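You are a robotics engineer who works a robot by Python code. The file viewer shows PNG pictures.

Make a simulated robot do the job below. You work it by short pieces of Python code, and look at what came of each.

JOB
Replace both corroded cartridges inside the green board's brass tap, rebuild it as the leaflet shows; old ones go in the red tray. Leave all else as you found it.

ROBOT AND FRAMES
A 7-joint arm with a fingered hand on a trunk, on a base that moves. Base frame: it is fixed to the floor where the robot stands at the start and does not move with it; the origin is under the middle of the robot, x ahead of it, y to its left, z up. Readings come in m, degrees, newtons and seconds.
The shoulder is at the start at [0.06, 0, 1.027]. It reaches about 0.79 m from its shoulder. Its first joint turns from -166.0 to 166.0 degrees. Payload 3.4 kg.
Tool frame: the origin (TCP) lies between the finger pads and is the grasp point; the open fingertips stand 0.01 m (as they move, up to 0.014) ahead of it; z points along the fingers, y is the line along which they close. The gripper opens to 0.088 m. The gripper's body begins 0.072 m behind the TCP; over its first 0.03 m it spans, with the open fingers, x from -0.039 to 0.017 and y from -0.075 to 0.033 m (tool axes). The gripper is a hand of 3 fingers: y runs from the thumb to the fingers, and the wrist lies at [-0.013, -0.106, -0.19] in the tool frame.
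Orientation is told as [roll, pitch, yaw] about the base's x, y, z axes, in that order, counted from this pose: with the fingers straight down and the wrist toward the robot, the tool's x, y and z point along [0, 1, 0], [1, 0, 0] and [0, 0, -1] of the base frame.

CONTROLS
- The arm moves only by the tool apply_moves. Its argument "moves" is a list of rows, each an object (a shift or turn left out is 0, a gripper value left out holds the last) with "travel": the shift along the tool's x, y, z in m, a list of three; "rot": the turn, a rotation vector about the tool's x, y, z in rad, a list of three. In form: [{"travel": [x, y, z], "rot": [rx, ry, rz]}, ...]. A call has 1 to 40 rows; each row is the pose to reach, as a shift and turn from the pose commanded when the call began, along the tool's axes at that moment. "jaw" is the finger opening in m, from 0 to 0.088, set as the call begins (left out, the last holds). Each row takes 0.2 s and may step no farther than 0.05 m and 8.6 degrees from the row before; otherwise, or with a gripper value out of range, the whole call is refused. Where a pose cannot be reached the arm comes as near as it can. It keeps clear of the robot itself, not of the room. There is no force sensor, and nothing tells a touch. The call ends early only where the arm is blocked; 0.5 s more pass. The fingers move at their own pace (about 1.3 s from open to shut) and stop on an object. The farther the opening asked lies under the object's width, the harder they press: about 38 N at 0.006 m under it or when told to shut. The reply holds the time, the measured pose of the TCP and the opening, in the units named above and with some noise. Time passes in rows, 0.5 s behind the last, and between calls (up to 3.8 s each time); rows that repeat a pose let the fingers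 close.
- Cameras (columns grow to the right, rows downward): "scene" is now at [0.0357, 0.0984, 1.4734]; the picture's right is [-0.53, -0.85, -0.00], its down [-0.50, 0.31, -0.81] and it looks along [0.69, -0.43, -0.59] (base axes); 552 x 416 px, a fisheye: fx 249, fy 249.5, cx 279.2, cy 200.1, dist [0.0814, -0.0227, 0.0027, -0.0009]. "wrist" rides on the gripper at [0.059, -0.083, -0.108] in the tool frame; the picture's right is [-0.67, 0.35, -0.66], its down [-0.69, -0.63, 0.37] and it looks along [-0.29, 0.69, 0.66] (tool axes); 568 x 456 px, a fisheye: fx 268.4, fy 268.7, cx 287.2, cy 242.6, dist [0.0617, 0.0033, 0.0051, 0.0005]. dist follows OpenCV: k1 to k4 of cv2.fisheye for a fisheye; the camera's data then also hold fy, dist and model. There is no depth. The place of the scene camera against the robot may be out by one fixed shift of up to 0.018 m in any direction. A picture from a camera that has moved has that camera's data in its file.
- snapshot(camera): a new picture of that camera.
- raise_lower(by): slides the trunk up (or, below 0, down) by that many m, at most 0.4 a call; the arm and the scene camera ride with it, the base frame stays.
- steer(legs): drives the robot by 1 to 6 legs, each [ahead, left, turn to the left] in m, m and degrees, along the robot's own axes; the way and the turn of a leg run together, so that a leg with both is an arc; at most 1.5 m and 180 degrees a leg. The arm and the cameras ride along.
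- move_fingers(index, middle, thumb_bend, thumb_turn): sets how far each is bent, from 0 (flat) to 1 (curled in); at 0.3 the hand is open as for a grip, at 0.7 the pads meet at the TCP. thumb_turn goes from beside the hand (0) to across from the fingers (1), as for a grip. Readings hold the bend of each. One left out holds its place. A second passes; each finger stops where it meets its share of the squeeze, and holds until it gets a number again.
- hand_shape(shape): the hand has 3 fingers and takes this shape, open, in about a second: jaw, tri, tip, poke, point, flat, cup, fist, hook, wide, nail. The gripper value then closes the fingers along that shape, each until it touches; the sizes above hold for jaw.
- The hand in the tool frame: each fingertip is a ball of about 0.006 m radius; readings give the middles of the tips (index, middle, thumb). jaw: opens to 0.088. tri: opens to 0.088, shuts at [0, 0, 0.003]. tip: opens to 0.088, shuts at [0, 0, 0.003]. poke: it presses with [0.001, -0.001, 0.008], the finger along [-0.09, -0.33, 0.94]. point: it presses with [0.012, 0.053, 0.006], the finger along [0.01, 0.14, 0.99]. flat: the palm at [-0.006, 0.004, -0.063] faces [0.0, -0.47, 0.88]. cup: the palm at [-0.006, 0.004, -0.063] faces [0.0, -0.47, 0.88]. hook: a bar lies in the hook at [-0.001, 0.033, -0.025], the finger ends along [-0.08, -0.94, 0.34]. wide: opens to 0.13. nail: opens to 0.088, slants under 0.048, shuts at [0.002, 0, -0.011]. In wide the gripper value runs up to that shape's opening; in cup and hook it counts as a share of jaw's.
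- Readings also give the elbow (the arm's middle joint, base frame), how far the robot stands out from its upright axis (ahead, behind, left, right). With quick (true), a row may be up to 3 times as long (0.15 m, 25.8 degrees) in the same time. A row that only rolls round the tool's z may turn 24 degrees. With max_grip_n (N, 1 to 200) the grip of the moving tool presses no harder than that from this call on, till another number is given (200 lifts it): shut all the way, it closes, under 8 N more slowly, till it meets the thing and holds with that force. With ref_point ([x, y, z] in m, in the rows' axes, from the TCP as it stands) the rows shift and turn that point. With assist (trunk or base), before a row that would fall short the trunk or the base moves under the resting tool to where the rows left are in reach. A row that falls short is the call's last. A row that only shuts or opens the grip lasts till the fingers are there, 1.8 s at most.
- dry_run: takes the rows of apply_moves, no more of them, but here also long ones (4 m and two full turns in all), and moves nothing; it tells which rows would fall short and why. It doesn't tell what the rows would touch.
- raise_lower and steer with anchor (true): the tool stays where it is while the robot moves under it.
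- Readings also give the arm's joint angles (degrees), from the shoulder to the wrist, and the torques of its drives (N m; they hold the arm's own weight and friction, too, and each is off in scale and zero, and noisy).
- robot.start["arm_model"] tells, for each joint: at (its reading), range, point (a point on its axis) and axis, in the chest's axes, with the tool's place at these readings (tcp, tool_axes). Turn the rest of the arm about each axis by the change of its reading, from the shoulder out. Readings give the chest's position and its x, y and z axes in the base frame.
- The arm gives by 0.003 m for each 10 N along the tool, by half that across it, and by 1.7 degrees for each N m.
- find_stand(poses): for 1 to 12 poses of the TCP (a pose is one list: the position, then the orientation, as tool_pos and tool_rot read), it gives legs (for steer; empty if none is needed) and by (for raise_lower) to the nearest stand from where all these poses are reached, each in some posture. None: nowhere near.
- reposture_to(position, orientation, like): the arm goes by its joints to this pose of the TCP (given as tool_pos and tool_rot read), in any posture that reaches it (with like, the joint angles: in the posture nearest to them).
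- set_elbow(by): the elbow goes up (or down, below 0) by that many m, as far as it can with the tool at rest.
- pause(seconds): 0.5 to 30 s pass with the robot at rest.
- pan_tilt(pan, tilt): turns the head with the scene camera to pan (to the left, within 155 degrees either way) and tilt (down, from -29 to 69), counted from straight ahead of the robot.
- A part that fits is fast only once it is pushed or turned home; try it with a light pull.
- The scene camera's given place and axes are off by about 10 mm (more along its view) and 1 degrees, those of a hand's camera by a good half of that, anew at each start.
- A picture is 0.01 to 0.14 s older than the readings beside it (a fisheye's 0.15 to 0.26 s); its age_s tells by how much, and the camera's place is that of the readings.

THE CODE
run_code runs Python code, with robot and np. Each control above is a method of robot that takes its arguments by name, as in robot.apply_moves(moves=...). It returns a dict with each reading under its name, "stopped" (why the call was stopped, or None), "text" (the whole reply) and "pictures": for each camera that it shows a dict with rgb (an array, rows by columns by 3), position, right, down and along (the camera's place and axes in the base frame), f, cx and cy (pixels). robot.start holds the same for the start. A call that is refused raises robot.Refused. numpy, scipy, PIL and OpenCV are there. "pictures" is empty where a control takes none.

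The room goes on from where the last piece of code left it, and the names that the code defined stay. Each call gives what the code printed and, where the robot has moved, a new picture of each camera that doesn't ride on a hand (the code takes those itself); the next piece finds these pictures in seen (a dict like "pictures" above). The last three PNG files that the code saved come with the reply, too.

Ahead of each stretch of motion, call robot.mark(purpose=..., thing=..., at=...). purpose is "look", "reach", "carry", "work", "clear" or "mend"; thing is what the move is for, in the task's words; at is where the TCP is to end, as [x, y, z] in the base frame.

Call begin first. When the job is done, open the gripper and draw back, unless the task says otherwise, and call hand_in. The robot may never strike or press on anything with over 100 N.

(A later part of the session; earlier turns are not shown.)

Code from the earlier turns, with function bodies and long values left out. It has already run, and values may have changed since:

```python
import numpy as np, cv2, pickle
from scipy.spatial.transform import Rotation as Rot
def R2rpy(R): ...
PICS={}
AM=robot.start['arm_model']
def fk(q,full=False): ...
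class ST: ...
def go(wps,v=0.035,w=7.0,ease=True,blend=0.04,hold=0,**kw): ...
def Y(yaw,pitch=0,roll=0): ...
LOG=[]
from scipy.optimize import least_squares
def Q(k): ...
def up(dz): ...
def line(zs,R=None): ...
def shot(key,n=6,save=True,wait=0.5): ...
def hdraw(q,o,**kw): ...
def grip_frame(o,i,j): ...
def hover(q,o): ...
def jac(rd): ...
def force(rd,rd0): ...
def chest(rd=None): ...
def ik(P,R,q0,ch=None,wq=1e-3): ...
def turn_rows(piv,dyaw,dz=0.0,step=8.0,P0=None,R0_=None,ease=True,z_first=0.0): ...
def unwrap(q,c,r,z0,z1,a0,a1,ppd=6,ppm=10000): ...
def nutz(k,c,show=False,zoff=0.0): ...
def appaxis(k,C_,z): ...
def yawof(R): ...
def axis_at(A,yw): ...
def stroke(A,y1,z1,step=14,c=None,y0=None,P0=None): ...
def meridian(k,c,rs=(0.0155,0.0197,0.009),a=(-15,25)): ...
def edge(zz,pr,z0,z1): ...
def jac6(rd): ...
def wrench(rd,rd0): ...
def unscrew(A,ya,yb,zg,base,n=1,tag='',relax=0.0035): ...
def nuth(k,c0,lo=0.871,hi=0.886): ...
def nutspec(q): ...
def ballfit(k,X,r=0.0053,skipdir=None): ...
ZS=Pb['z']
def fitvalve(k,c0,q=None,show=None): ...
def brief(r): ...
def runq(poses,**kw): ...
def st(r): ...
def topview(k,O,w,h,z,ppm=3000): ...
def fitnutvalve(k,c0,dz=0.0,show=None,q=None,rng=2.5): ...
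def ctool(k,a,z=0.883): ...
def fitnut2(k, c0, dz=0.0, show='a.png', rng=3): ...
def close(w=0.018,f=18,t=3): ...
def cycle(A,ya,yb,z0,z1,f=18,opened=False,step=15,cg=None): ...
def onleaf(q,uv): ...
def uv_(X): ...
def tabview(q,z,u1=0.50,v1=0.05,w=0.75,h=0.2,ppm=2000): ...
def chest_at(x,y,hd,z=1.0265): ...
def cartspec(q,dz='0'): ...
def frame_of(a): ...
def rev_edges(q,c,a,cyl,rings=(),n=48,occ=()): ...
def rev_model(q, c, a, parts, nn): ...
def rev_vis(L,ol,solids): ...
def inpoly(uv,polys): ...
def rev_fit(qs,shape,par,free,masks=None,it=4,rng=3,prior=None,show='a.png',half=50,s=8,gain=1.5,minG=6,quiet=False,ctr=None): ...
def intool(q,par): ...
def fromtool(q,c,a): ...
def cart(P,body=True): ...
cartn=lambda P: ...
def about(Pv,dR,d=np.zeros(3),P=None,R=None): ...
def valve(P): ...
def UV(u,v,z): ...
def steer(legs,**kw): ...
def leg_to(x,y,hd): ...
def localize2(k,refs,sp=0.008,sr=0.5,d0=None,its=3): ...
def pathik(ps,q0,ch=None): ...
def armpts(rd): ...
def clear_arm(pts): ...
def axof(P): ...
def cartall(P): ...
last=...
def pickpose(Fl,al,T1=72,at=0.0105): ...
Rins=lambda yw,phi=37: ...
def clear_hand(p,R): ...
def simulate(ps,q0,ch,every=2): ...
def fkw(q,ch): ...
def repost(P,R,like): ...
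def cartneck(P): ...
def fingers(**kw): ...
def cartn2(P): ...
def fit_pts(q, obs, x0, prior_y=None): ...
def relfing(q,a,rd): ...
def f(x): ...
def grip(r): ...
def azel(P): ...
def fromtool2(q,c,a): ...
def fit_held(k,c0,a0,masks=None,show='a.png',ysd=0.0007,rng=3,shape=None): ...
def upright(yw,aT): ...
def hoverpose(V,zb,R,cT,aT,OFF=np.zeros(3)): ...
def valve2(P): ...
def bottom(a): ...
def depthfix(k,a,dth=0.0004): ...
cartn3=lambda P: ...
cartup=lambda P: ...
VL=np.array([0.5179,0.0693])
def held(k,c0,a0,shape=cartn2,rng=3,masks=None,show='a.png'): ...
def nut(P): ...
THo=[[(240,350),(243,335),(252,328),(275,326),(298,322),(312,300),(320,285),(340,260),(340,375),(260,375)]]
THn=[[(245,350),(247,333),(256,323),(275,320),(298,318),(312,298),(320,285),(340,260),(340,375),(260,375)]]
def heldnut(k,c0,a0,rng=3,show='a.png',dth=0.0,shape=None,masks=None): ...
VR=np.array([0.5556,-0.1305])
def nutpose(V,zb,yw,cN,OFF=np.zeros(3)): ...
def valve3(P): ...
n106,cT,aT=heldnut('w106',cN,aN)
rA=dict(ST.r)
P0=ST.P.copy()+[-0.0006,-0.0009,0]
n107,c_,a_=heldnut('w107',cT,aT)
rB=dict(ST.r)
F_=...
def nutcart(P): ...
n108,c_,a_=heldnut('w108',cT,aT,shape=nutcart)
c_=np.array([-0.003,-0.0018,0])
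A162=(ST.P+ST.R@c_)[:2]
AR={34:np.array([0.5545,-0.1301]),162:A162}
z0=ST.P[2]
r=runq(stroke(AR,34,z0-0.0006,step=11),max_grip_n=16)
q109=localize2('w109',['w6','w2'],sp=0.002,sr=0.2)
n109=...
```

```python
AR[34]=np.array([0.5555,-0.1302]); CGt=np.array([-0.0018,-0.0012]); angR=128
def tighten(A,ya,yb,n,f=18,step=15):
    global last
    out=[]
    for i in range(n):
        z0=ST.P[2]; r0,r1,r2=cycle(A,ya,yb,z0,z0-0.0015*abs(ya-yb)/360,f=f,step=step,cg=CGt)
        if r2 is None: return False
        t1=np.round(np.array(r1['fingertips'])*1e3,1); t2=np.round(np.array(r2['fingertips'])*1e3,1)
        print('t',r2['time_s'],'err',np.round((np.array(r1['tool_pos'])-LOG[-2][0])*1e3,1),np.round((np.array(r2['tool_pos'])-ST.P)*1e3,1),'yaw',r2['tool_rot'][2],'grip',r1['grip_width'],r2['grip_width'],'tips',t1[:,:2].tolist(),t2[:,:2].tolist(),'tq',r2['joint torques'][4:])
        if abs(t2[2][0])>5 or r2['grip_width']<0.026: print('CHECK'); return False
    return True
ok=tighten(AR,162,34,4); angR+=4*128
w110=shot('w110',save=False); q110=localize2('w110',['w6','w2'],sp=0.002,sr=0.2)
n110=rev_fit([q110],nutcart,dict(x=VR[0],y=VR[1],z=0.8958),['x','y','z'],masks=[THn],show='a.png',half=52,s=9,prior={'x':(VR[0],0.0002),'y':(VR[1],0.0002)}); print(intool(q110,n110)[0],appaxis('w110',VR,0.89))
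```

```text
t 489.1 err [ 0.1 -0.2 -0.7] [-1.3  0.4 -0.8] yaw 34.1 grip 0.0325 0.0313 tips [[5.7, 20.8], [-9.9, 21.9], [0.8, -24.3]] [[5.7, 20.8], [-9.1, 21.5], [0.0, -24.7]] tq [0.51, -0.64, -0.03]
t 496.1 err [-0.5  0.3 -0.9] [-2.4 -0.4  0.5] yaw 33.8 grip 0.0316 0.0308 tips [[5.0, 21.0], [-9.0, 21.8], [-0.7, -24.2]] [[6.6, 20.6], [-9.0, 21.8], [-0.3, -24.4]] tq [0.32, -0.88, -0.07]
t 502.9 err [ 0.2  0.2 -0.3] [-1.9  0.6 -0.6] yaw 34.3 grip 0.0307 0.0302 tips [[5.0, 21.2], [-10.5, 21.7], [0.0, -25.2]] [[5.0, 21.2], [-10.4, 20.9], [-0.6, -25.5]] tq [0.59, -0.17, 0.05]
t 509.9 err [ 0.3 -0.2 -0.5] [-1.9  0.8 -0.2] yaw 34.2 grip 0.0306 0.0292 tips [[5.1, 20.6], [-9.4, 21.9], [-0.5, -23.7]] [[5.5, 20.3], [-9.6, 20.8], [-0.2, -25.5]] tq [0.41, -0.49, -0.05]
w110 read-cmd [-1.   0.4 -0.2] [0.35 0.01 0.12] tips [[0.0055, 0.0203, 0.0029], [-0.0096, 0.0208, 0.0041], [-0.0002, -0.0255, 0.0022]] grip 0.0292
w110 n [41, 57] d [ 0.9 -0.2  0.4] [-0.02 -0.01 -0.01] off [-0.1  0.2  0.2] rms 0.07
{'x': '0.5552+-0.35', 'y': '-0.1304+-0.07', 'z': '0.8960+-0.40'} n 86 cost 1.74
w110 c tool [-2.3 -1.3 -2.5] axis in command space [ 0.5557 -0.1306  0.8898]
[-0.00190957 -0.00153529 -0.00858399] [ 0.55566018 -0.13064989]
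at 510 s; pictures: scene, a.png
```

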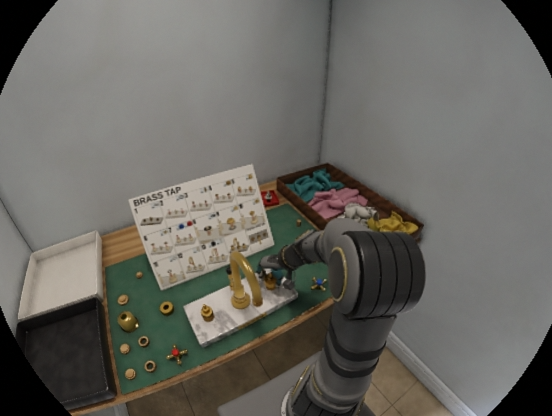

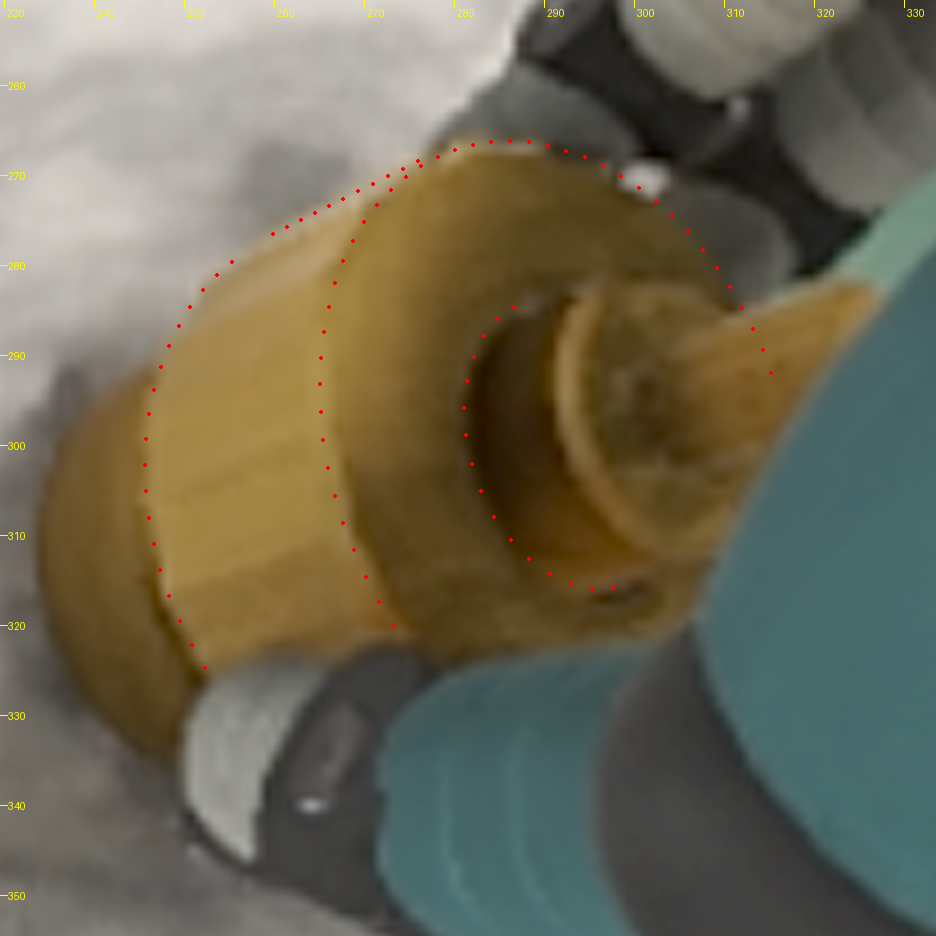

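```python
ok=tighten(AR,162,34,4); angR+=4*128
w111=shot('w111',save=False); q111=localize2('w111',['w6','w2'],sp=0.002,sr=0.2)
n111=rev_fit([q111],nutcart,dict(x=VR[0],y=VR[1],z=0.8937),['x','y','z'],masks=[THn],show='a.png',half=52,s=9,prior={'x':(VR[0],0.0002),'y':(VR[1],0.0002)}); print(intool(q111,n111)[0],appaxis('w111',VR,0.89))
def nutgauge(P):
    # valve foot at z, nut top P.h above it, neck top P.n above it
    return [('c',0.0155,0,-70,70),('c',0.0196,P['h']-0.0185,-75,60),('c',0.0092,P['h'],-70,70),('c',0.0086,P['n'],-70,70)],[(0.0198,P['h']-0.0185,P['h'])]
for k,V,h in (('w25',(0.557,-0.1312),0.036),('w109',VR,0.0415),('w110',VR,0.0393),('w111',VR,0.0372)):
    print(k,np.round(R2rpy(PICS[k]['R'])),end=' ')
    rev_fit([Q(k)],nutgauge,dict(x=V[0],y=V[1],z=ZS,h=h,n=0.047),['x','y','h'],masks=[THn],show='b.png' if k=='w25' else None,half=52,s=9,rng=2)
```

```text
t 517.3 err [-0.5 -0.7 -0.3] [-1.8  1.3 -0.3] yaw 34.3 grip 0.0302 0.0279 tips [[5.4, 19.6], [-8.9, 21.1], [0.3, -24.7]] [[5.8, 20.2], [-8.9, 21.1], [-1.3, -25.4]] tq [0.08, -0.78, -0.05]
t 524.4 err [ 0.4 -0.7 -0.5] [-1.2  0.9 -0.3] yaw 33.9 grip 0.0315 0.03 tips [[5.3, 21.1], [-9.6, 22.4], [0.7, -23.8]] [[5.2, 20.5], [-9.6, 22.4], [0.7, -23.8]] tq [0.31, -0.87, -0.06]
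t 531.6 err [-0.2  1.5 -1.2] [-1.8 -0.1 -0.5] yaw 34.2 grip 0.0305 0.0295 tips [[4.9, 22.0], [-9.8, 21.8], [-0.8, -24.0]] [[5.0, 20.9], [-10.5, 20.9], [1.5, -25.5]] tq [0.69, 0.51, 0.14]
t 538.9 err [-0.1  0.6 -1.2] [ 0.   1.1 -0.1] yaw 34.4 grip 0.0318 0.0312 tips [[5.0, 20.9], [-10.4, 21.0], [-0.5, -24.3]] [[5.0, 20.9], [-10.4, 21.0], [-0.2, -25.8]] tq [0.32, -0.18, 0.02]
w111 read-cmd [0.1 0.6 0.4] [0.11 0.1  0.38] tips [[0.005, 0.0209, 0.0024], [-0.0104, 0.021, 0.0039], [-0.0002, -0.0258, 0.0034]] grip 0.0312
w111 n [40, 58] d [ 0.2 -0.7 -0.5] [-0.04  0.03 -0.  ] off [ 0.3 -0.1 -0.1] rms 0.08
{'x': '0.5554+-0.28', 'y': '-0.1304+-0.06', 'z': '0.8937+-0.32'} n 86 cost 1.67
w111 c tool [-1.8 -1.5 -4.9] axis in command space [ 0.5553 -0.1304  0.8901]
[-0.00161523 -0.00160024 -0.00857549] [ 0.55525146 -0.13040963]
w25 [ 0.  0. 45.] {'x': '0.5559+-0.08', 'y': '-0.1309+-0.08', 'h': '0.0365+-0.15'} n 65 cost 0.83
w109 [ 0.  0. 34.] {'x': '0.5550+-0.07', 'y': '-0.1306+-0.07', 'h': '0.0416+-0.12'} n 61 cost 0.54
w110 [ 0.  0. 34.] {'x': '0.5550+-0.06', 'y': '-0.1307+-0.07', 'h': '0.0396+-0.12'} n 61 cost 0.45
w111 [ 0.  0. 34.] {'x': '0.5549+-0.06', 'y': '-0.1306+-0.07', 'h': '0.0373+-0.12'} n 60 cost 0.54
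at 539 s; pictures: scene, a.png, b.png
```

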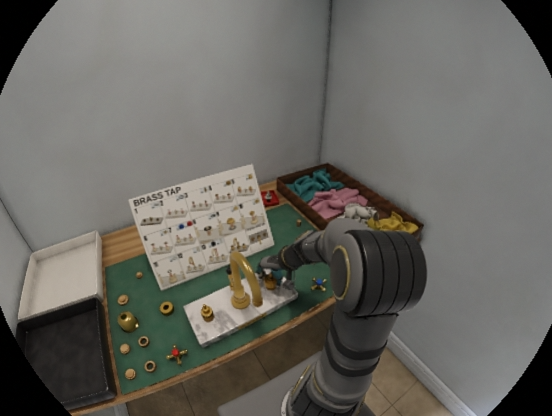

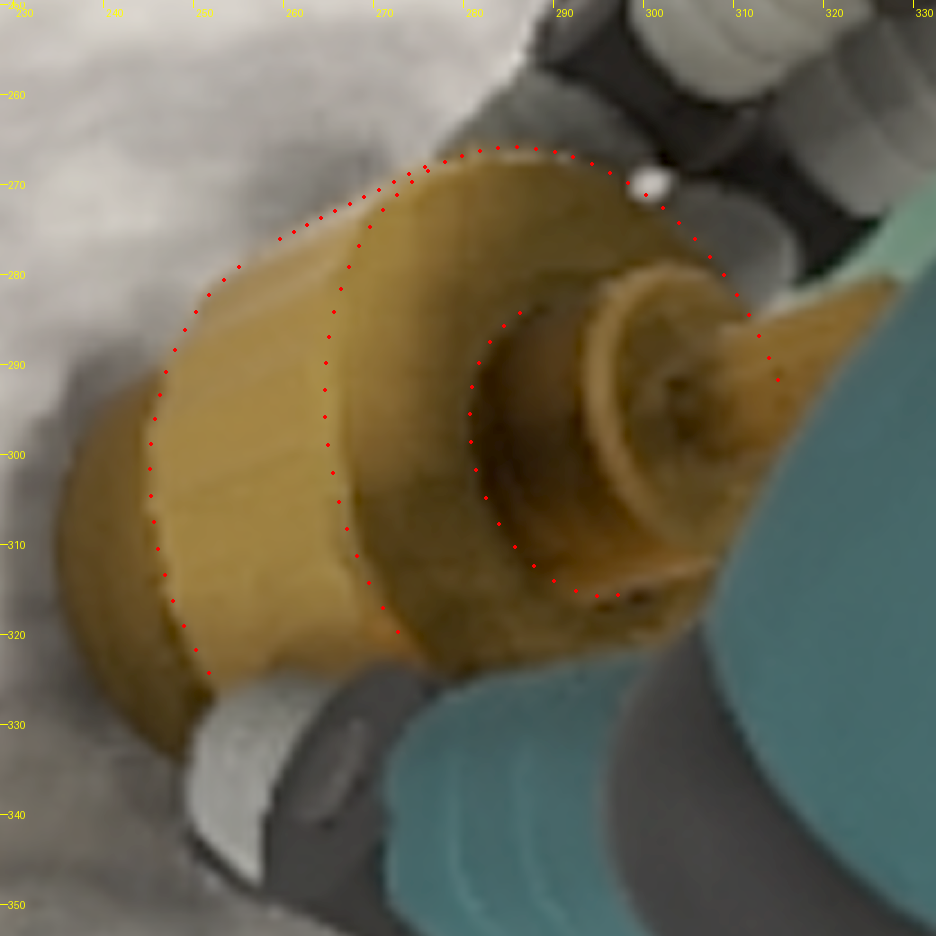

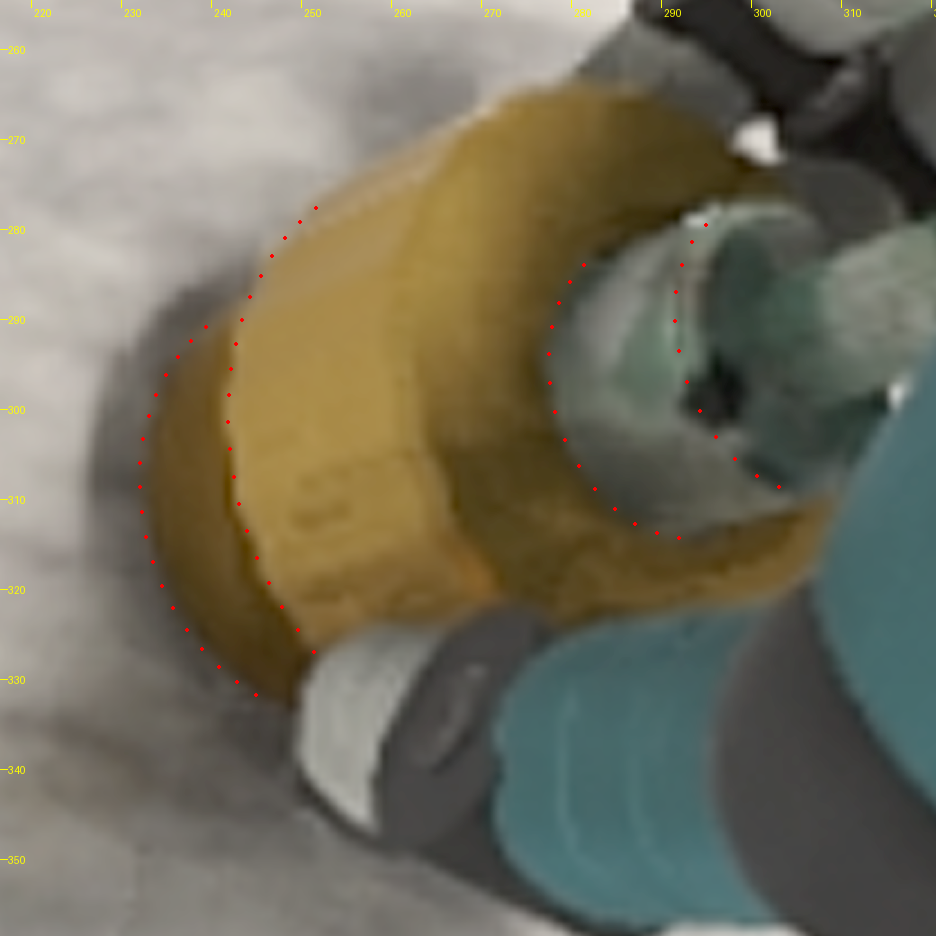

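```python
ok=tighten(AR,162,34,1); angR+=128
def tz(r):
    # torque about the vertical, from the last joint
    c,Rc=chest(r); P,R,pts=fk(r['joint angles'],True); return r['joint torques'][6]
def finish(A,ya,yend,f=26,w=0.016,steps=(24,24,20,16,16,14,14),lim=0.33,regrip=True,cg=None):
    cg=CGt if cg is None else cg; z0=ST.P[2]
    if regrip:
        r0=runq([(ST.P.copy(),ST.R)]+stroke(A,ya,z0,step=21,c=cg),jaw=0.050)
        r1=close(w=w,f=f); print('closed',grip(r1),r1['joint torques'][4:])
    yw=yawof(ST.R); done=0
    for s_ in steps:
        s_=min(s_,yw-yend)
        if s_<1: break
        yw-=s_; done+=s_
        r=runq(stroke(A,yw,ST.P[2]-0.0015*s_/360,step=10,c=cg)); t=np.round(np.array(r['fingertips'])*1e3,1)
        print('yaw',round(yw,1),r['tool_rot'][2],'err',np.round((np.array(r['tool_pos'])-ST.P)*1e3,1),'grip',r['grip_width'],t[:,:2].tolist(),'tq',r['joint torques'][4:])
        if abs(r['joint torques'][6])>lim or abs(t[2][0])>3.5 or r['grip_width']<0.026: print('STOP'); break
    return done
if ok: angR+=finish(AR,162,34); print(angR)
w112=shot('w112',save=False); q112=Q('w112')
rev_fit([q112],nutgauge,dict(x=VR[0],y=VR[1],z=ZS,h=0.0365,n=0.047),['x','y','h'],masks=[THn],show='a.png',half=52,s=9,rng=2);
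```

```text
t 546.4 err [ 0.8  0.1 -0.5] [-2.3 -0.6 -0.5] yaw 34.0 grip 0.0297 0.0284 tips [[5.3, 21.2], [-9.9, 20.6], [0.5, -23.8]] [[6.3, 19.5], [-9.9, 20.6], [1.5, -24.7]] tq [0.32, -0.91, -0.06]
closed t 551.6 grip 0.028 [0.56, 0.56, 0.55, 1.0] [[3.3, 20.8, 2.4], [-9.7, 20.9, 2.7], [0.3, -22.6, 3.0]] [0.69, 0.11, -0.09]
yaw 138.0 138.6 err [-1.9 -1.9 -0.9] grip 0.0262 [[3.3, 20.8], [-9.7, 20.9], [0.9, -24.0]] tq [1.45, -0.22, -0.08]
yaw 114.0 114.9 err [-2.6 -1.  -0. ] grip 0.0262 [[3.0, 19.1], [-10.0, 22.5], [-0.5, -23.9]] tq [1.65, -1.17, -0.21]
yaw 94.0 94.6 err [-2.9 -1.1 -1.6] grip 0.0262 [[3.0, 19.1], [-10.3, 21.5], [-0.5, -23.9]] tq [1.26, -1.28, -0.19]
yaw 78.0 78.5 err [-3.6  1.1 -0.2] grip 0.0262 [[3.0, 19.1], [-10.3, 21.5], [-1.7, -23.5]] tq [1.11, -1.65, -0.23]
yaw 62.0 62.5 err [-2.5  1.2  0.2] grip 0.0249 [[7.9, 19.4], [-8.5, 20.0], [-1.1, -24.4]] tq [0.86, -0.72, -0.16]
STOP
1380
w112 read-cmd [-1.9  0.1  0. ] [0.25 0.18 0.57] tips [[0.0079, 0.0194, 0.0036], [-0.0085, 0.02, 0.0026], [-0.0011, -0.0244, 0.0028]] grip 0.0249
{'x': '0.5544+-0.06', 'y': '-0.1312+-0.09', 'h': '0.0364+-0.14'} n 54 cost 0.52
at 558 s; pictures: scene, a.png
```

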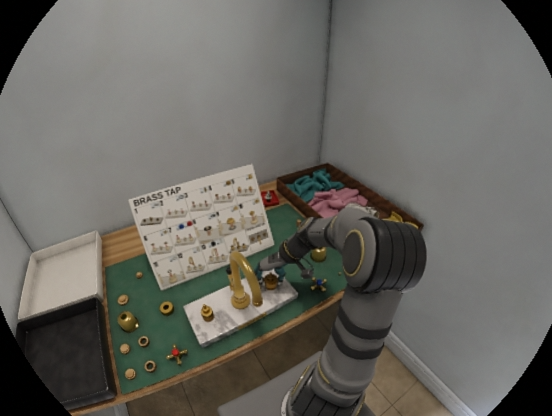

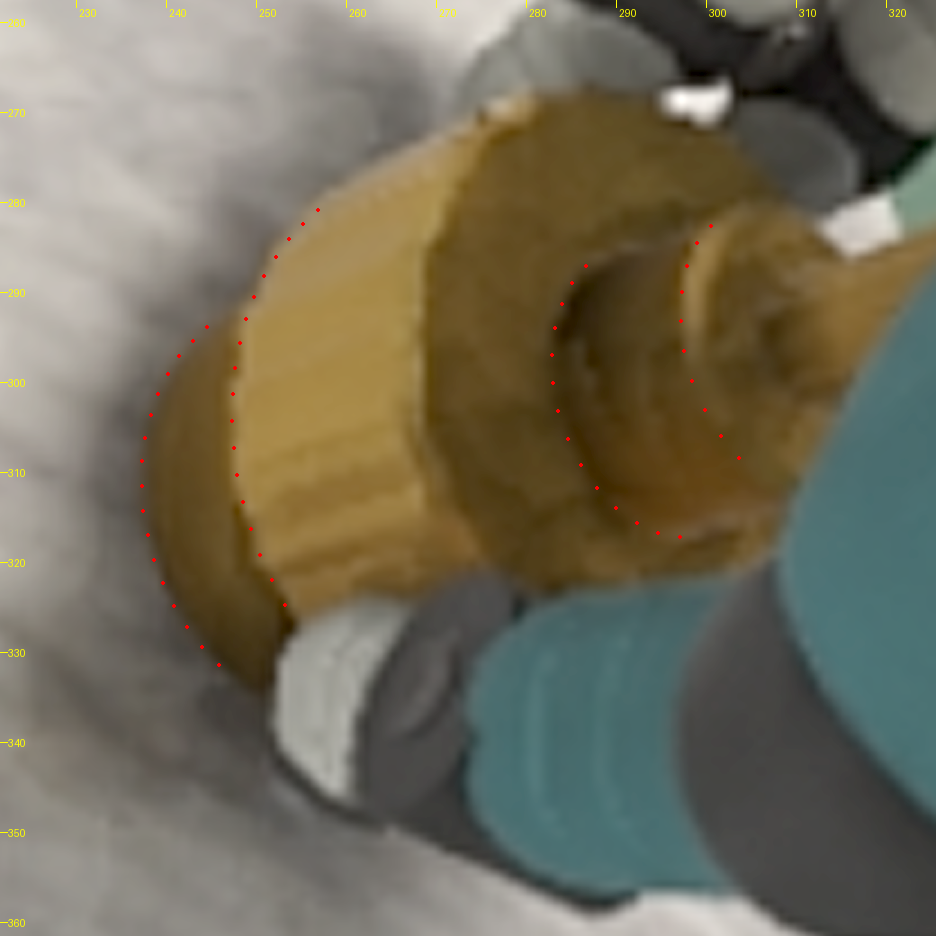

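```python
def linkframes(q):
    R=np.eye(3); t=np.zeros(3); out=[]
    for i in range(7):
        a=np.array(AM['axis'][i]); a=a/np.linalg.norm(a); p=np.array(AM['point'][i]); pw=R@p+t; aw=R@a
        Ri=Rot.from_rotvec(a*np.radians(q[i]-AM['at'][i])).as_matrix(); t=t+R@(p-Ri@p); R=R@Ri
        out.append((pw,aw,R.copy()))
    return out
def gravreg(q,j):
    L=linkframes(q); g=np.array([0,0,1.]); pj,aj,_=L[j]; row=[]
    for k in range(j,7):
        pk,_,Rk=L[k]; row+=list(np.cross(Rk.T,g)@aj)+[np.cross(pk-pj,g)@aj]
    return np.array(row+[1.])
free=[rd for P_,R_,rd in LOG if not any(np.hypot(rd['tool_pos'][0]-V[0],rd['tool_pos'][1]-V[1])<0.012 and rd['tool_pos'][2]<0.905 and rd['grip_width']<0.045 for V in (VR,VL,(0.527,0.069)))]
print(len(free),len(LOG)); GM=[]
for j in range(7):
    A_=np.array([gravreg(rd['joint angles'],j) for rd in free]); y_=np.array([rd['joint torques'][j] for rd in free])
    s=least_squares(lambda x:np.concatenate([A_@x-y_,1e-3*x]),np.zeros(A_.shape[1]),loss='soft_l1',f_scale=0.1); GM.append(s.x); e=A_@s.x-y_; print(j,round(1.48*np.median(abs(e)),3))
def ext(rd):
    rd0=dict(rd); rd0['joint torques']=[gravreg(rd['joint angles'],j)@GM[j] for j in range(7)]; return wrench(rd,rd0)
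for P_,R_,rd in LOG[-26:]:
    print(rd['time_s'],rd['tool_rot'][2],rd['grip_width'],ext(rd))
print('--- unscrewing')
for P_,R_,rd in LOG:
    if 62<rd['time_s']<70 or 208<rd['time_s']<220: print(rd['time_s'],rd['tool_rot'][2],rd['grip_width'],ext(rd))
n112=rev_fit([q112],nutgauge,dict(x=VR[0],y=VR[1],z=ZS,h=0.0365,n=0.047),['x','y','h'],masks=[THn],show=None,rng=2); print(intool(q112,n112))
```

```text
143 244
0 0.22
1 0.324
2 0.165
3 0.297
4 0.065
5 0.081
6 0.045
502.9 34.3 0.0302 [-1.73  0.44 -2.48  0.02 -0.    0.07]
506.2 162.4 0.0525 [ 0.   -0.14  0.28  0.01  0.    0.05]
507.3 162.4 0.0306 [ 0.11 -0.75 -1.1  -0.02 -0.    0.02]
509.9 34.2 0.0292 [-2.33  1.61  0.18  0.    0.01  0.03]
513.6 162.6 0.0507 [ 0.12 -0.14 -0.33  0.03  0.01 -0.07]
514.9 162.5 0.0302 [-1.04 -1.15 -1.41 -0.04  0.02  0.07]
517.3 34.3 0.0279 [ 0.29  4.48 -0.66  0.01  0.    0.1 ]
520.5 162.5 0.051 [-0.29  0.17 -0.13 -0.01 -0.   -0.04]
521.9 162.5 0.0315 [ 1.54 -1.67 -1.9  -0.04  0.01  0.05]
524.4 33.9 0.03 [-3.09  2.95  0.67  0.02 -0.01  0.06]
527.7 162.6 0.0492 [-0.14  0.08  0.03  0.   -0.01 -0.05]
529.1 162.5 0.0305 [-0.4   0.54 -1.09 -0.02  0.02  0.04]
531.6 34.2 0.0295 [-0.6  -2.64 -2.02  0.01  0.01  0.07]
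534.8 162.4 0.0511 [-0.32 -0.08 -0.29  0.03  0.01 -0.07]
535.9 162.3 0.0318 [-0.38 -0.48 -1.01 -0.03  0.01  0.04]
538.9 34.4 0.0312 [-1.28  1.02 -1.21  0.   -0.03  0.  ]
542.7 162.5 0.0514 [ 0.08  0.41  0.23 -0.03 -0.    0.06]
544.0 162.5 0.0297 [-1.07 -0.24 -1.4  -0.04  0.02  0.05]
546.4 34.0 0.0284 [-2.91  3.24  0.52  0.02 -0.    0.08]
550.3 162.4 0.052 [ 0.07  0.02  0.96 -0.    0.    0.04]
551.6 162.4 0.028 [-1.67 -2.15 -1.49 -0.06  0.02  0.04]
552.9 138.6 0.0262 [-3.51 -4.02 -2.56 -0.07  0.03  0.15]
554.0 114.9 0.0262 [-8.55 -2.71 -2.91 -0.06  0.04  0.12]
555.2 94.6 0.0262 [-8.63 -0.07 -2.51  0.    0.01  0.06]
556.3 78.5 0.0262 [-9.49  1.44 -0.72 -0.01  0.01  0.06]
557.4 62.5 0.0249 [-5.14  1.16 -1.68 -0.01  0.02 -0.03]
--- unscrewing
63.2 45.1 0.0312 [ 1.56  0.32 -0.63 -0.01  0.01 -0.02]
64.2 45.2 0.029 [-1.44 -0.08 -4.13 -0.03 -0.   -0.01]
66.3 76.7 0.0291 [-0.52  2.26 -0.87  0.01  0.01 -0.1 ]
69.0 157.2 0.0282 [-3.67  5.32 -0.52  0.05 -0.02 -0.14]
209.1 -155.2 0.0343 [ 3.33  1.59  0.41  0.01 -0.01  0.03]
210.1 -155.3 0.0283 [ 3.05  2.45  0.13  0.03  0.01 -0.1 ]
212.1 -125.9 0.0283 [ 2.7  -2.22 -1.57  0.01 -0.01 -0.39]
213.9 -125.2 0.0248 [ 1.154e+01 -6.610e+00 -1.660e+00 -1.000e-02  1.000e-02  0.000e+00]
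215.0 -119.3 0.0248 [ 1.546e+01 -5.680e+00 -1.150e+00 -1.000e-02 -1.000e-02 -1.400e-01]
216.2 -113.3 0.0248 [ 1.225e+01 -3.240e+00  7.800e-01 -1.000e-02  2.000e-02 -1.300e-01]
217.4 -107.1 0.0252 [16.91 -1.71  0.47 -0.    0.02 -0.14]
218.5 -107.1 0.0291 [ 5.39 -1.29  1.13 -0.01 -0.02  0.04]
{'x': '0.5544+-0.06', 'y': '-0.1312+-0.09', 'h': '0.0364+-0.14'} n 54 cost 0.52
(array([-0.0032274 , -0.00170734,  0.02757564]), array([ 0.00490434,  0.00241993, -0.99998505]))
at 558 s; pictures: none, as the robot has not moved
```

```python
AR={34:np.array([0.5551,-0.1299]),62:np.array([0.5543,-0.130]),80:np.array([0.5534,-0.130]),114:np.array([0.5533,-0.1310]),138:np.array([0.5540,-0.1314]),162:np.array([0.5544,-0.131])}
def finish(A,ya,yend,f=26,w=0.016,steps=(24,24,20,16,16,14,14),lim=0.33,regrip=True,cg=None):
    cg=CGt if cg is None else cg; z0=ST.P[2]
    if regrip:
        r0=runq([(ST.P.copy(),ST.R)]+stroke(A,ya,z0,step=21,c=cg),jaw=0.050)
        r1=close(w=w,f=f); print('closed',grip(r1),ext(r1))
    yw=yawof(ST.R); done=0
    for s_ in steps:
        s_=min(s_,yw-yend)
        if s_<1: break
        yw-=s_; done+=s_
        r=runq(stroke(A,yw,ST.P[2]-0.0015*s_/360,step=10,c=cg)); t=np.round(np.array(r['fingertips'])*1e3,1); E=ext(r)
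        print('yaw',round(yw,1),r['tool_rot'][2],'err',np.round((np.array(r['tool_pos'])-ST.P)*1e3,1),'grip',r['grip_width'],t[:,:2].tolist(),'F',E[:3].round(1),'Tz',E[5])
        if E[5]>lim or abs(t[2][0])>4 or r['grip_width']<0.022 or np.hypot(*E[:2])>12: print('STOP'); break
    return done
angR+=finish(AR,162,34,steps=(14,14),regrip=False); print(angR)
```

```text
yaw 48.0 49.0 err [-1.1  1.4  0.4] grip 0.0249 [[7.9, 19.4], [-8.5, 20.0], [0.1, -24.1]] F [-2.5  1.4 -0.1] Tz 0.08
yaw 34.0 34.5 err [ 0.5  0.5 -0.9] grip 0.0249 [[9.4, 19.0], [-8.5, 20.0], [0.8, -23.5]] F [-1.2  0.8  0.9] Tz 0.05
1408
at 560 s; pictures: scene
```

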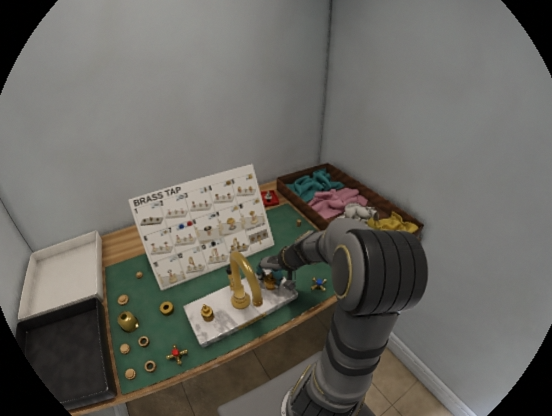

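```python
angR+=finish(AR,125,34,f=26,steps=(18,14,12,12,12,12,11)); print(angR)
w113=shot('w113',save=False); q113=Q('w113')
rev_fit([q113],nutgauge,dict(x=VR[0],y=VR[1],z=ZS,h=0.0362,n=0.047),['x','y','h'],masks=[THn],show='a.png',half=52,s=9,rng=2); print(ext(ST.r))
```

```text
closed t 564.3 grip 0.0292 [0.57, 0.56, 0.55, 1.0] [[4.9, 20.4, 3.0], [-9.8, 22.0, 2.7], [-0.5, -23.9, 2.8]] [-1.38 -1.35 -1.76 -0.02  0.02  0.04]
yaw 107.0 107.6 err [-1.8 -0.8 -0.9] grip 0.0269 [[5.7, 20.3], [-8.7, 21.9], [-0.5, -23.9]] F [-0.8  0.9 -2.5] Tz 0.06
yaw 93.0 93.4 err [-1.9 -0.2  0.5] grip 0.0278 [[4.9, 19.9], [-10.2, 21.4], [-0.5, -23.9]] F [-3.   1.4 -0.9] Tz 0.06
yaw 81.0 81.4 err [ 0.1 -0.2 -0.6] grip 0.0272 [[4.2, 19.8], [-9.2, 20.7], [-0.5, -23.9]] F [-2.7 -0.1 -2.9] Tz 0.07
yaw 69.0 69.7 err [-1.9  1.3 -0.5] grip 0.0269 [[4.8, 19.9], [-9.2, 20.7], [-0.5, -23.9]] F [-3.5  2.1 -1.2] Tz 0.16
yaw 57.0 57.7 err [-3.   0.6 -0.1] grip 0.0269 [[5.3, 19.3], [-9.1, 22.3], [-0.8, -23.7]] F [-4.4  3.8 -1.2] Tz 0.19
yaw 45.0 46.1 err [-3.2  2.  -0.6] grip 0.0253 [[5.3, 19.3], [-9.9, 20.6], [-2.2, -23.7]] F [-6.8  5.1 -2.7] Tz 0.26
yaw 34.0 35.0 err [-3.   2.8 -1.1] grip 0.0245 [[4.8, 17.3], [-8.6, 20.6], [-2.2, -23.7]] F [-5.7  5.  -2.3] Tz 0.3
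1499
w113 read-cmd [-2.7  3.  -0.6] [0.44 0.21 1.06] tips [[0.005, 0.0179, 0.0034], [-0.0086, 0.0206, 0.0028], [-0.0007, -0.0242, 0.0018]] grip 0.0243
{'x': '0.5537+-0.09', 'y': '-0.1303+-0.09', 'h': '0.0360+-0.14'} n 52 cost 0.58
[-5.15  4.83 -1.94  0.   -0.03  0.33]
at 572 s; pictures: scene, a.png
```

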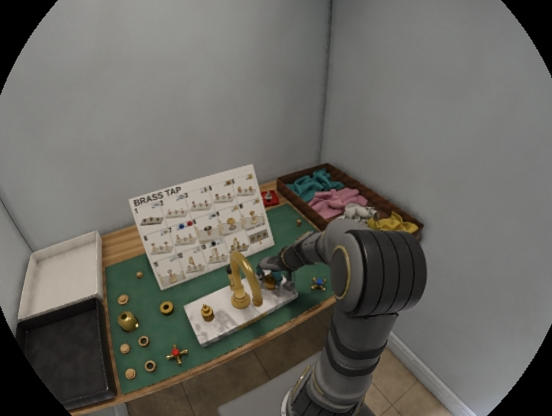

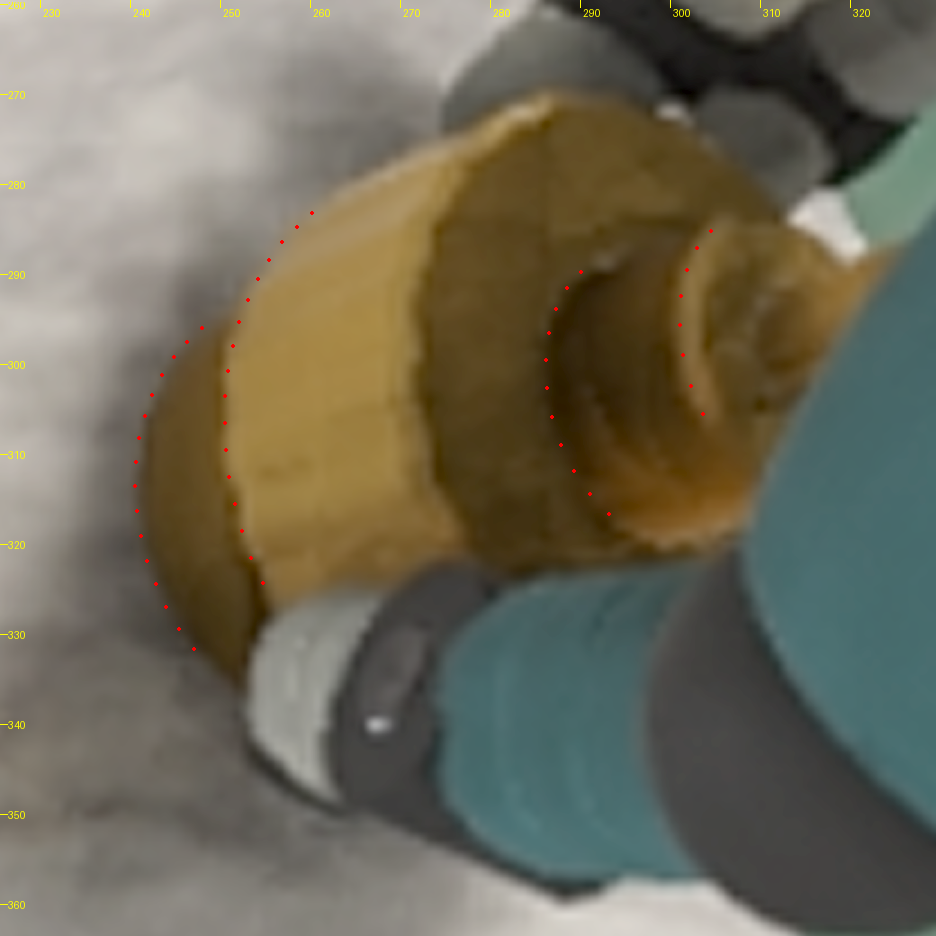

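```python
angR+=finish(AR,85,40,f=34,w=0.014,steps=(12,9,8,8,8),lim=0.44,cg=np.array([-0.0008,-0.0012])); print(angR)
w114=shot('w114',save=False); q114=Q('w114')
rev_fit([q114],nutgauge,dict(x=VR[0],y=VR[1],z=ZS,h=0.0360,n=0.047),['x','y','h'],masks=[THn],show='a.png',half=52,s=9,rng=2); print(ext(ST.r))
```

```text
closed t 576.1 grip 0.0259 [0.57, 0.56, 0.6, 1.0] [[3.7, 21.5, 2.6], [-9.9, 21.1, 2.6], [-1.4, -24.2, 1.8]] [-1.35 -1.3  -0.92  0.02 -0.01  0.05]
yaw 73.0 74.0 err [-3.3  1.5 -1.6] grip 0.0247 [[4.3, 18.6], [-9.9, 21.1], [0.5, -22.5]] F [-7.4  2.2 -3.4] Tz 0.25
yaw 64.0 65.2 err [-5.3  2.8 -0.3] grip 0.0248 [[3.6, 17.9], [-10.5, 22.8], [-3.0, -22.1]] F [-12.3   3.3  -3.4] Tz 0.35
STOP
1520
w114 read-cmd [-4.9  2.2 -0.5] [0.09 0.43 1.21] tips [[0.0036, 0.0179, 0.0031], [-0.0105, 0.0228, 0.0029], [-0.0023, -0.024, 0.0028]] grip 0.0248
{'x': '0.5548+-0.07', 'y': '-0.1306+-0.12', 'h': '0.0362+-0.15'} n 49 cost 0.65
[-1.398e+01  2.940e+00 -2.510e+00 -1.000e-02 -2.000e-02  3.200e-01]
at 579 s; pictures: scene, a.png
```

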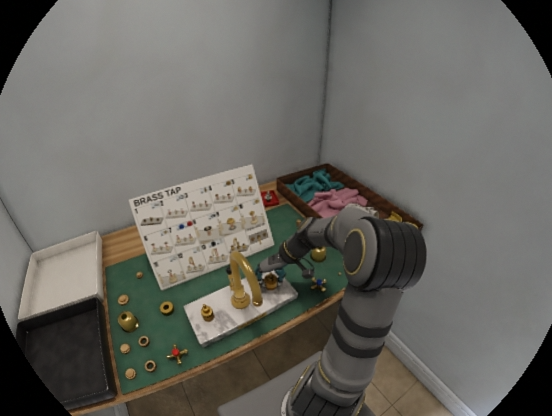

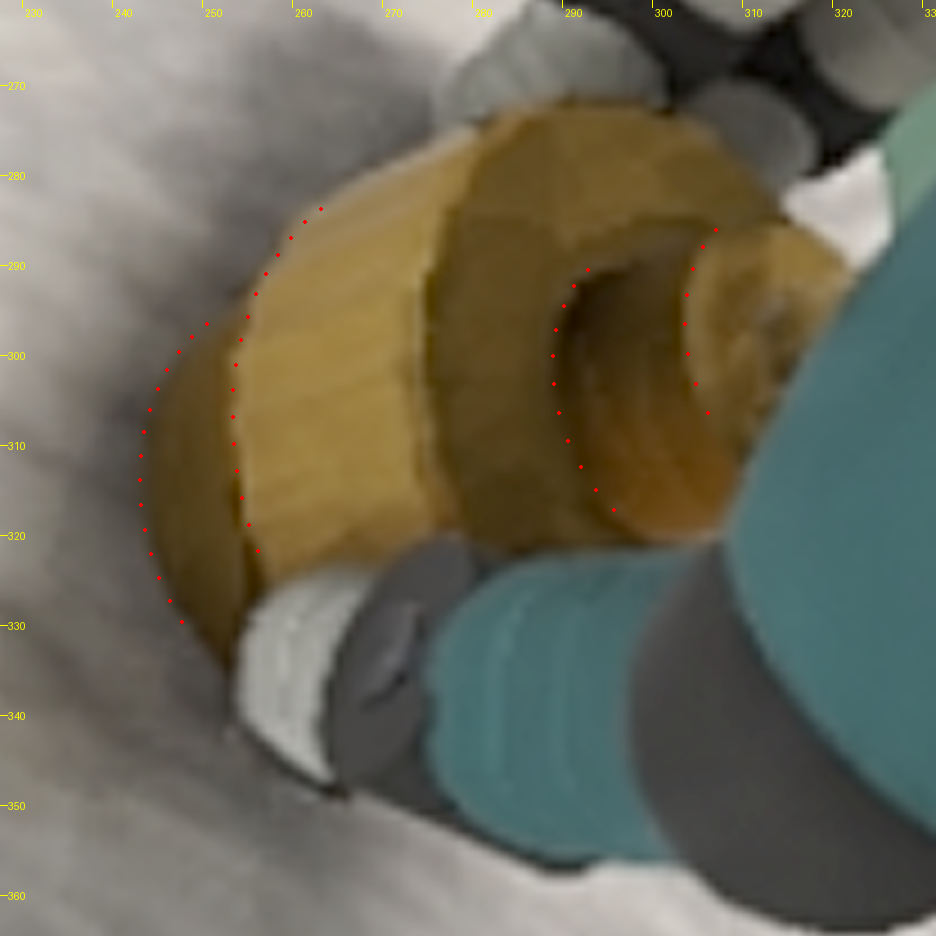

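```python
def snug(A,ya,plan,f=45,w=0.014,c0=0.001,lim=0.45):
    z0=ST.P[2]
    r0=runq([(ST.P.copy(),ST.R)]+stroke(A,ya,z0,step=15,c=np.array([c0,-0.0012])),jaw=0.050)
    r1=close(w=w,f=f); print('closed',grip(r1),ext(r1))
    return snug_on(A,plan,lim)
def snug_on(A,plan,lim=0.45):
    yw=yawof(ST.R); done=0
    for s_,cx in plan:
        yw-=s_; done+=s_
        r=runq(stroke(A,yw,ST.P[2],step=8,c=np.array([cx,-0.0012]))); t=np.round(np.array(r['fingertips'])*1e3,1); E=ext(r)
        print('yaw',round(yw,1),r['tool_rot'][2],'err',np.round((np.array(r['tool_pos'])-ST.P)*1e3,1),'grip',r['grip_width'],t[:,:2].tolist(),'F',E[:3].round(1),'Tz',E[5])
        if E[5]>lim or abs(t[2][0])>6 or r['grip_width']<0.020 or np.hypot(*E[:2])>14: print('STOP'); break
    return done
d_=snug(AR,90,[(11,-0.0015),(8,-0.003),(6,-0.004),(6,-0.0048),(6,-0.0053)])
w115=shot('w115',save=False); q115=Q('w115')
n115=rev_fit([q115],nutgauge,dict(x=VR[0],y=VR[1],z=ZS,h=0.0360,n=0.047),['x','y','h'],masks=[THn],show='a.png',half=52,s=9,rng=2); print(ext(ST.r),intool(q115,n115)[0])
```

```text
closed t 582.2 grip 0.0247 [0.56, 0.57, 0.55, 1.0] [[5.6, 20.5, 3.2], [-8.8, 21.6, 3.0], [0.2, -23.2, 1.7]] [ 1.29 -2.06 -1.3  -0.02  0.03 -0.04]
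yaw 79.0 79.9 err [-0.3  0.2  0.6] grip 0.0228 [[8.1, 19.8], [-8.9, 21.7], [-6.0, -22.4]] F [-1.2 -1.8 -3.3] Tz 0.24
yaw 71.0 71.8 err [1.6 0.5 0.2] grip 0.0227 [[5.4, 20.2], [-8.2, 21.7], [-6.4, -22.9]] F [ 2.3 -1.7 -1.3] Tz 0.42
STOP
w115 read-cmd [ 1.9 -0.5  0.3] [ 0.19 -0.07  0.89] tips [[0.0054, 0.0202, 0.0028], [-0.0082, 0.0217, 0.0036], [-0.0038, -0.0238, 0.0017]] grip 0.0228
{'x': '0.5549+-0.06', 'y': '-0.1308+-0.09', 'h': '0.0361+-0.14'} n 59 cost 0.42
[ 4.28 -1.73 -1.24  0.01 -0.02  0.43] [-0.00227436 -0.00197279  0.02727434]
at 585 s; pictures: scene, a.png
```

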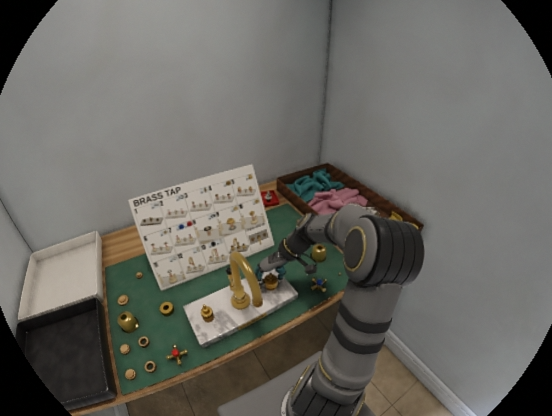

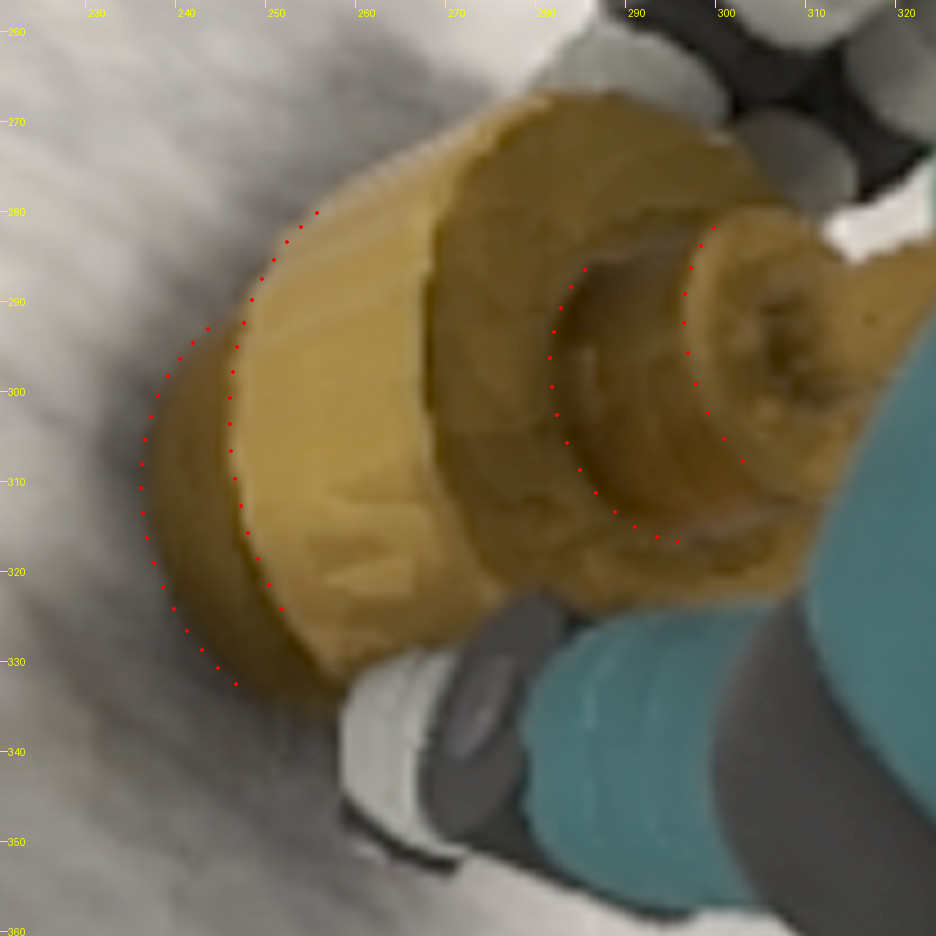

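```python
ps=stroke(AR,82,ST.P[2],step=8,c=np.array([-0.0015,-0.0012])); r=runq(ps); E0=ext(r); print(E0)
r=runq(line([0.0012,0.0024])); print('pull',ext(r),st(r),grip(r))
robot.mark(purpose='clear',thing='right knurled nut',at=up(0.05).tolist())
r=runq([(up(-0.002),ST.R)]*3,jaw=0.052)
r=go([(up(0.055),Y(66))],v=0.025)
w116=shot('w116'); q116=localize2('w116',['w6','w2'],sp=0.002,sr=0.2)
def nutfull(P):
    h=P['h']; return [('c',0.0155,0,-60,60),('c',0.0196,h-0.0185,-85,85),('c',0.0195,h-0.0003,90,270),('c',0.0092,h,-70,70),('c',0.0086,0.047,-70,70),('s',0.0038,0.048,0.062),('c',0.0035,0.0621,90,270)],[(0.0198,h-0.0185,h),(0.0088,h,0.047),(0.0038,0.047,0.062)]
n116=rev_fit([q116],nutfull,dict(x=VR[0],y=VR[1],z=ZS,h=0.036),['x','y','h'],masks=[THo],show='a.png',half=45,s=9,rng=2)
n24=rev_fit([Q('w23')],nutfull,dict(x=0.557,y=-0.1312,z=ZS,h=0.036),['x','y','h'],masks=[THo],show='b.png',half=45,s=9,rng=2)
```

```text
[ 1.046e+01 -1.370e+00 -4.300e-01 -1.000e-02  0.000e+00  2.900e-01]
pull [ 7.74 -0.82 -7.43 -0.01  0.02  0.27] t 586.5 err [ 3.3 -0.6 -2.1] yaw 82.5 grip 0.023 q [61, 27, 36, 108, 24, 60, -116] t 586.5 grip 0.023 [0.56, 0.58, 0.55, 0.98] [[3.0, 21.0, 2.9], [-12.1, 18.1, 3.2], [4.6, -23.7, 2.7]]
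t 589.2 stop None pos [0.551, -0.131, 0.9397] rot [-0.3, 0.0, 66.5] err mm [-1.1 -2.3  0.7] deg [-0.1 -0.3  0.5] grip 0.0522
   q [65.6, 13.1, 36.6, 113.5, 34.6, 59.3, -106.8] tq [-0.09, -6.03, 0.97, -4.38, 0.45, 0.07, 0.04] trunk 1.0261
w116 read-cmd [-1.9 -2.3  0.3] [-0.08 -0.14  0.5 ] tips [[0.0046, 0.0323, 0.0033], [-0.0098, 0.0316, 0.0026], [0.0011, -0.0333, 0.0021]] grip 0.0522
w116 n [29, 33] d [1.  1.4 0.4] [ 0.04 -0.04 -0.07] off [-0.9 -0.8  0.8] rms 0.07
{'x': '0.5553+-0.06', 'y': '-0.1308+-0.06', 'h': '0.0361+-0.13'} n 120 cost 0.81
{'x': '0.5563+-0.07', 'y': '-0.1314+-0.05', 'h': '0.0362+-0.14'} n 120 cost 1.26
at 590 s; pictures: scene, w.png, a.png, b.png
```

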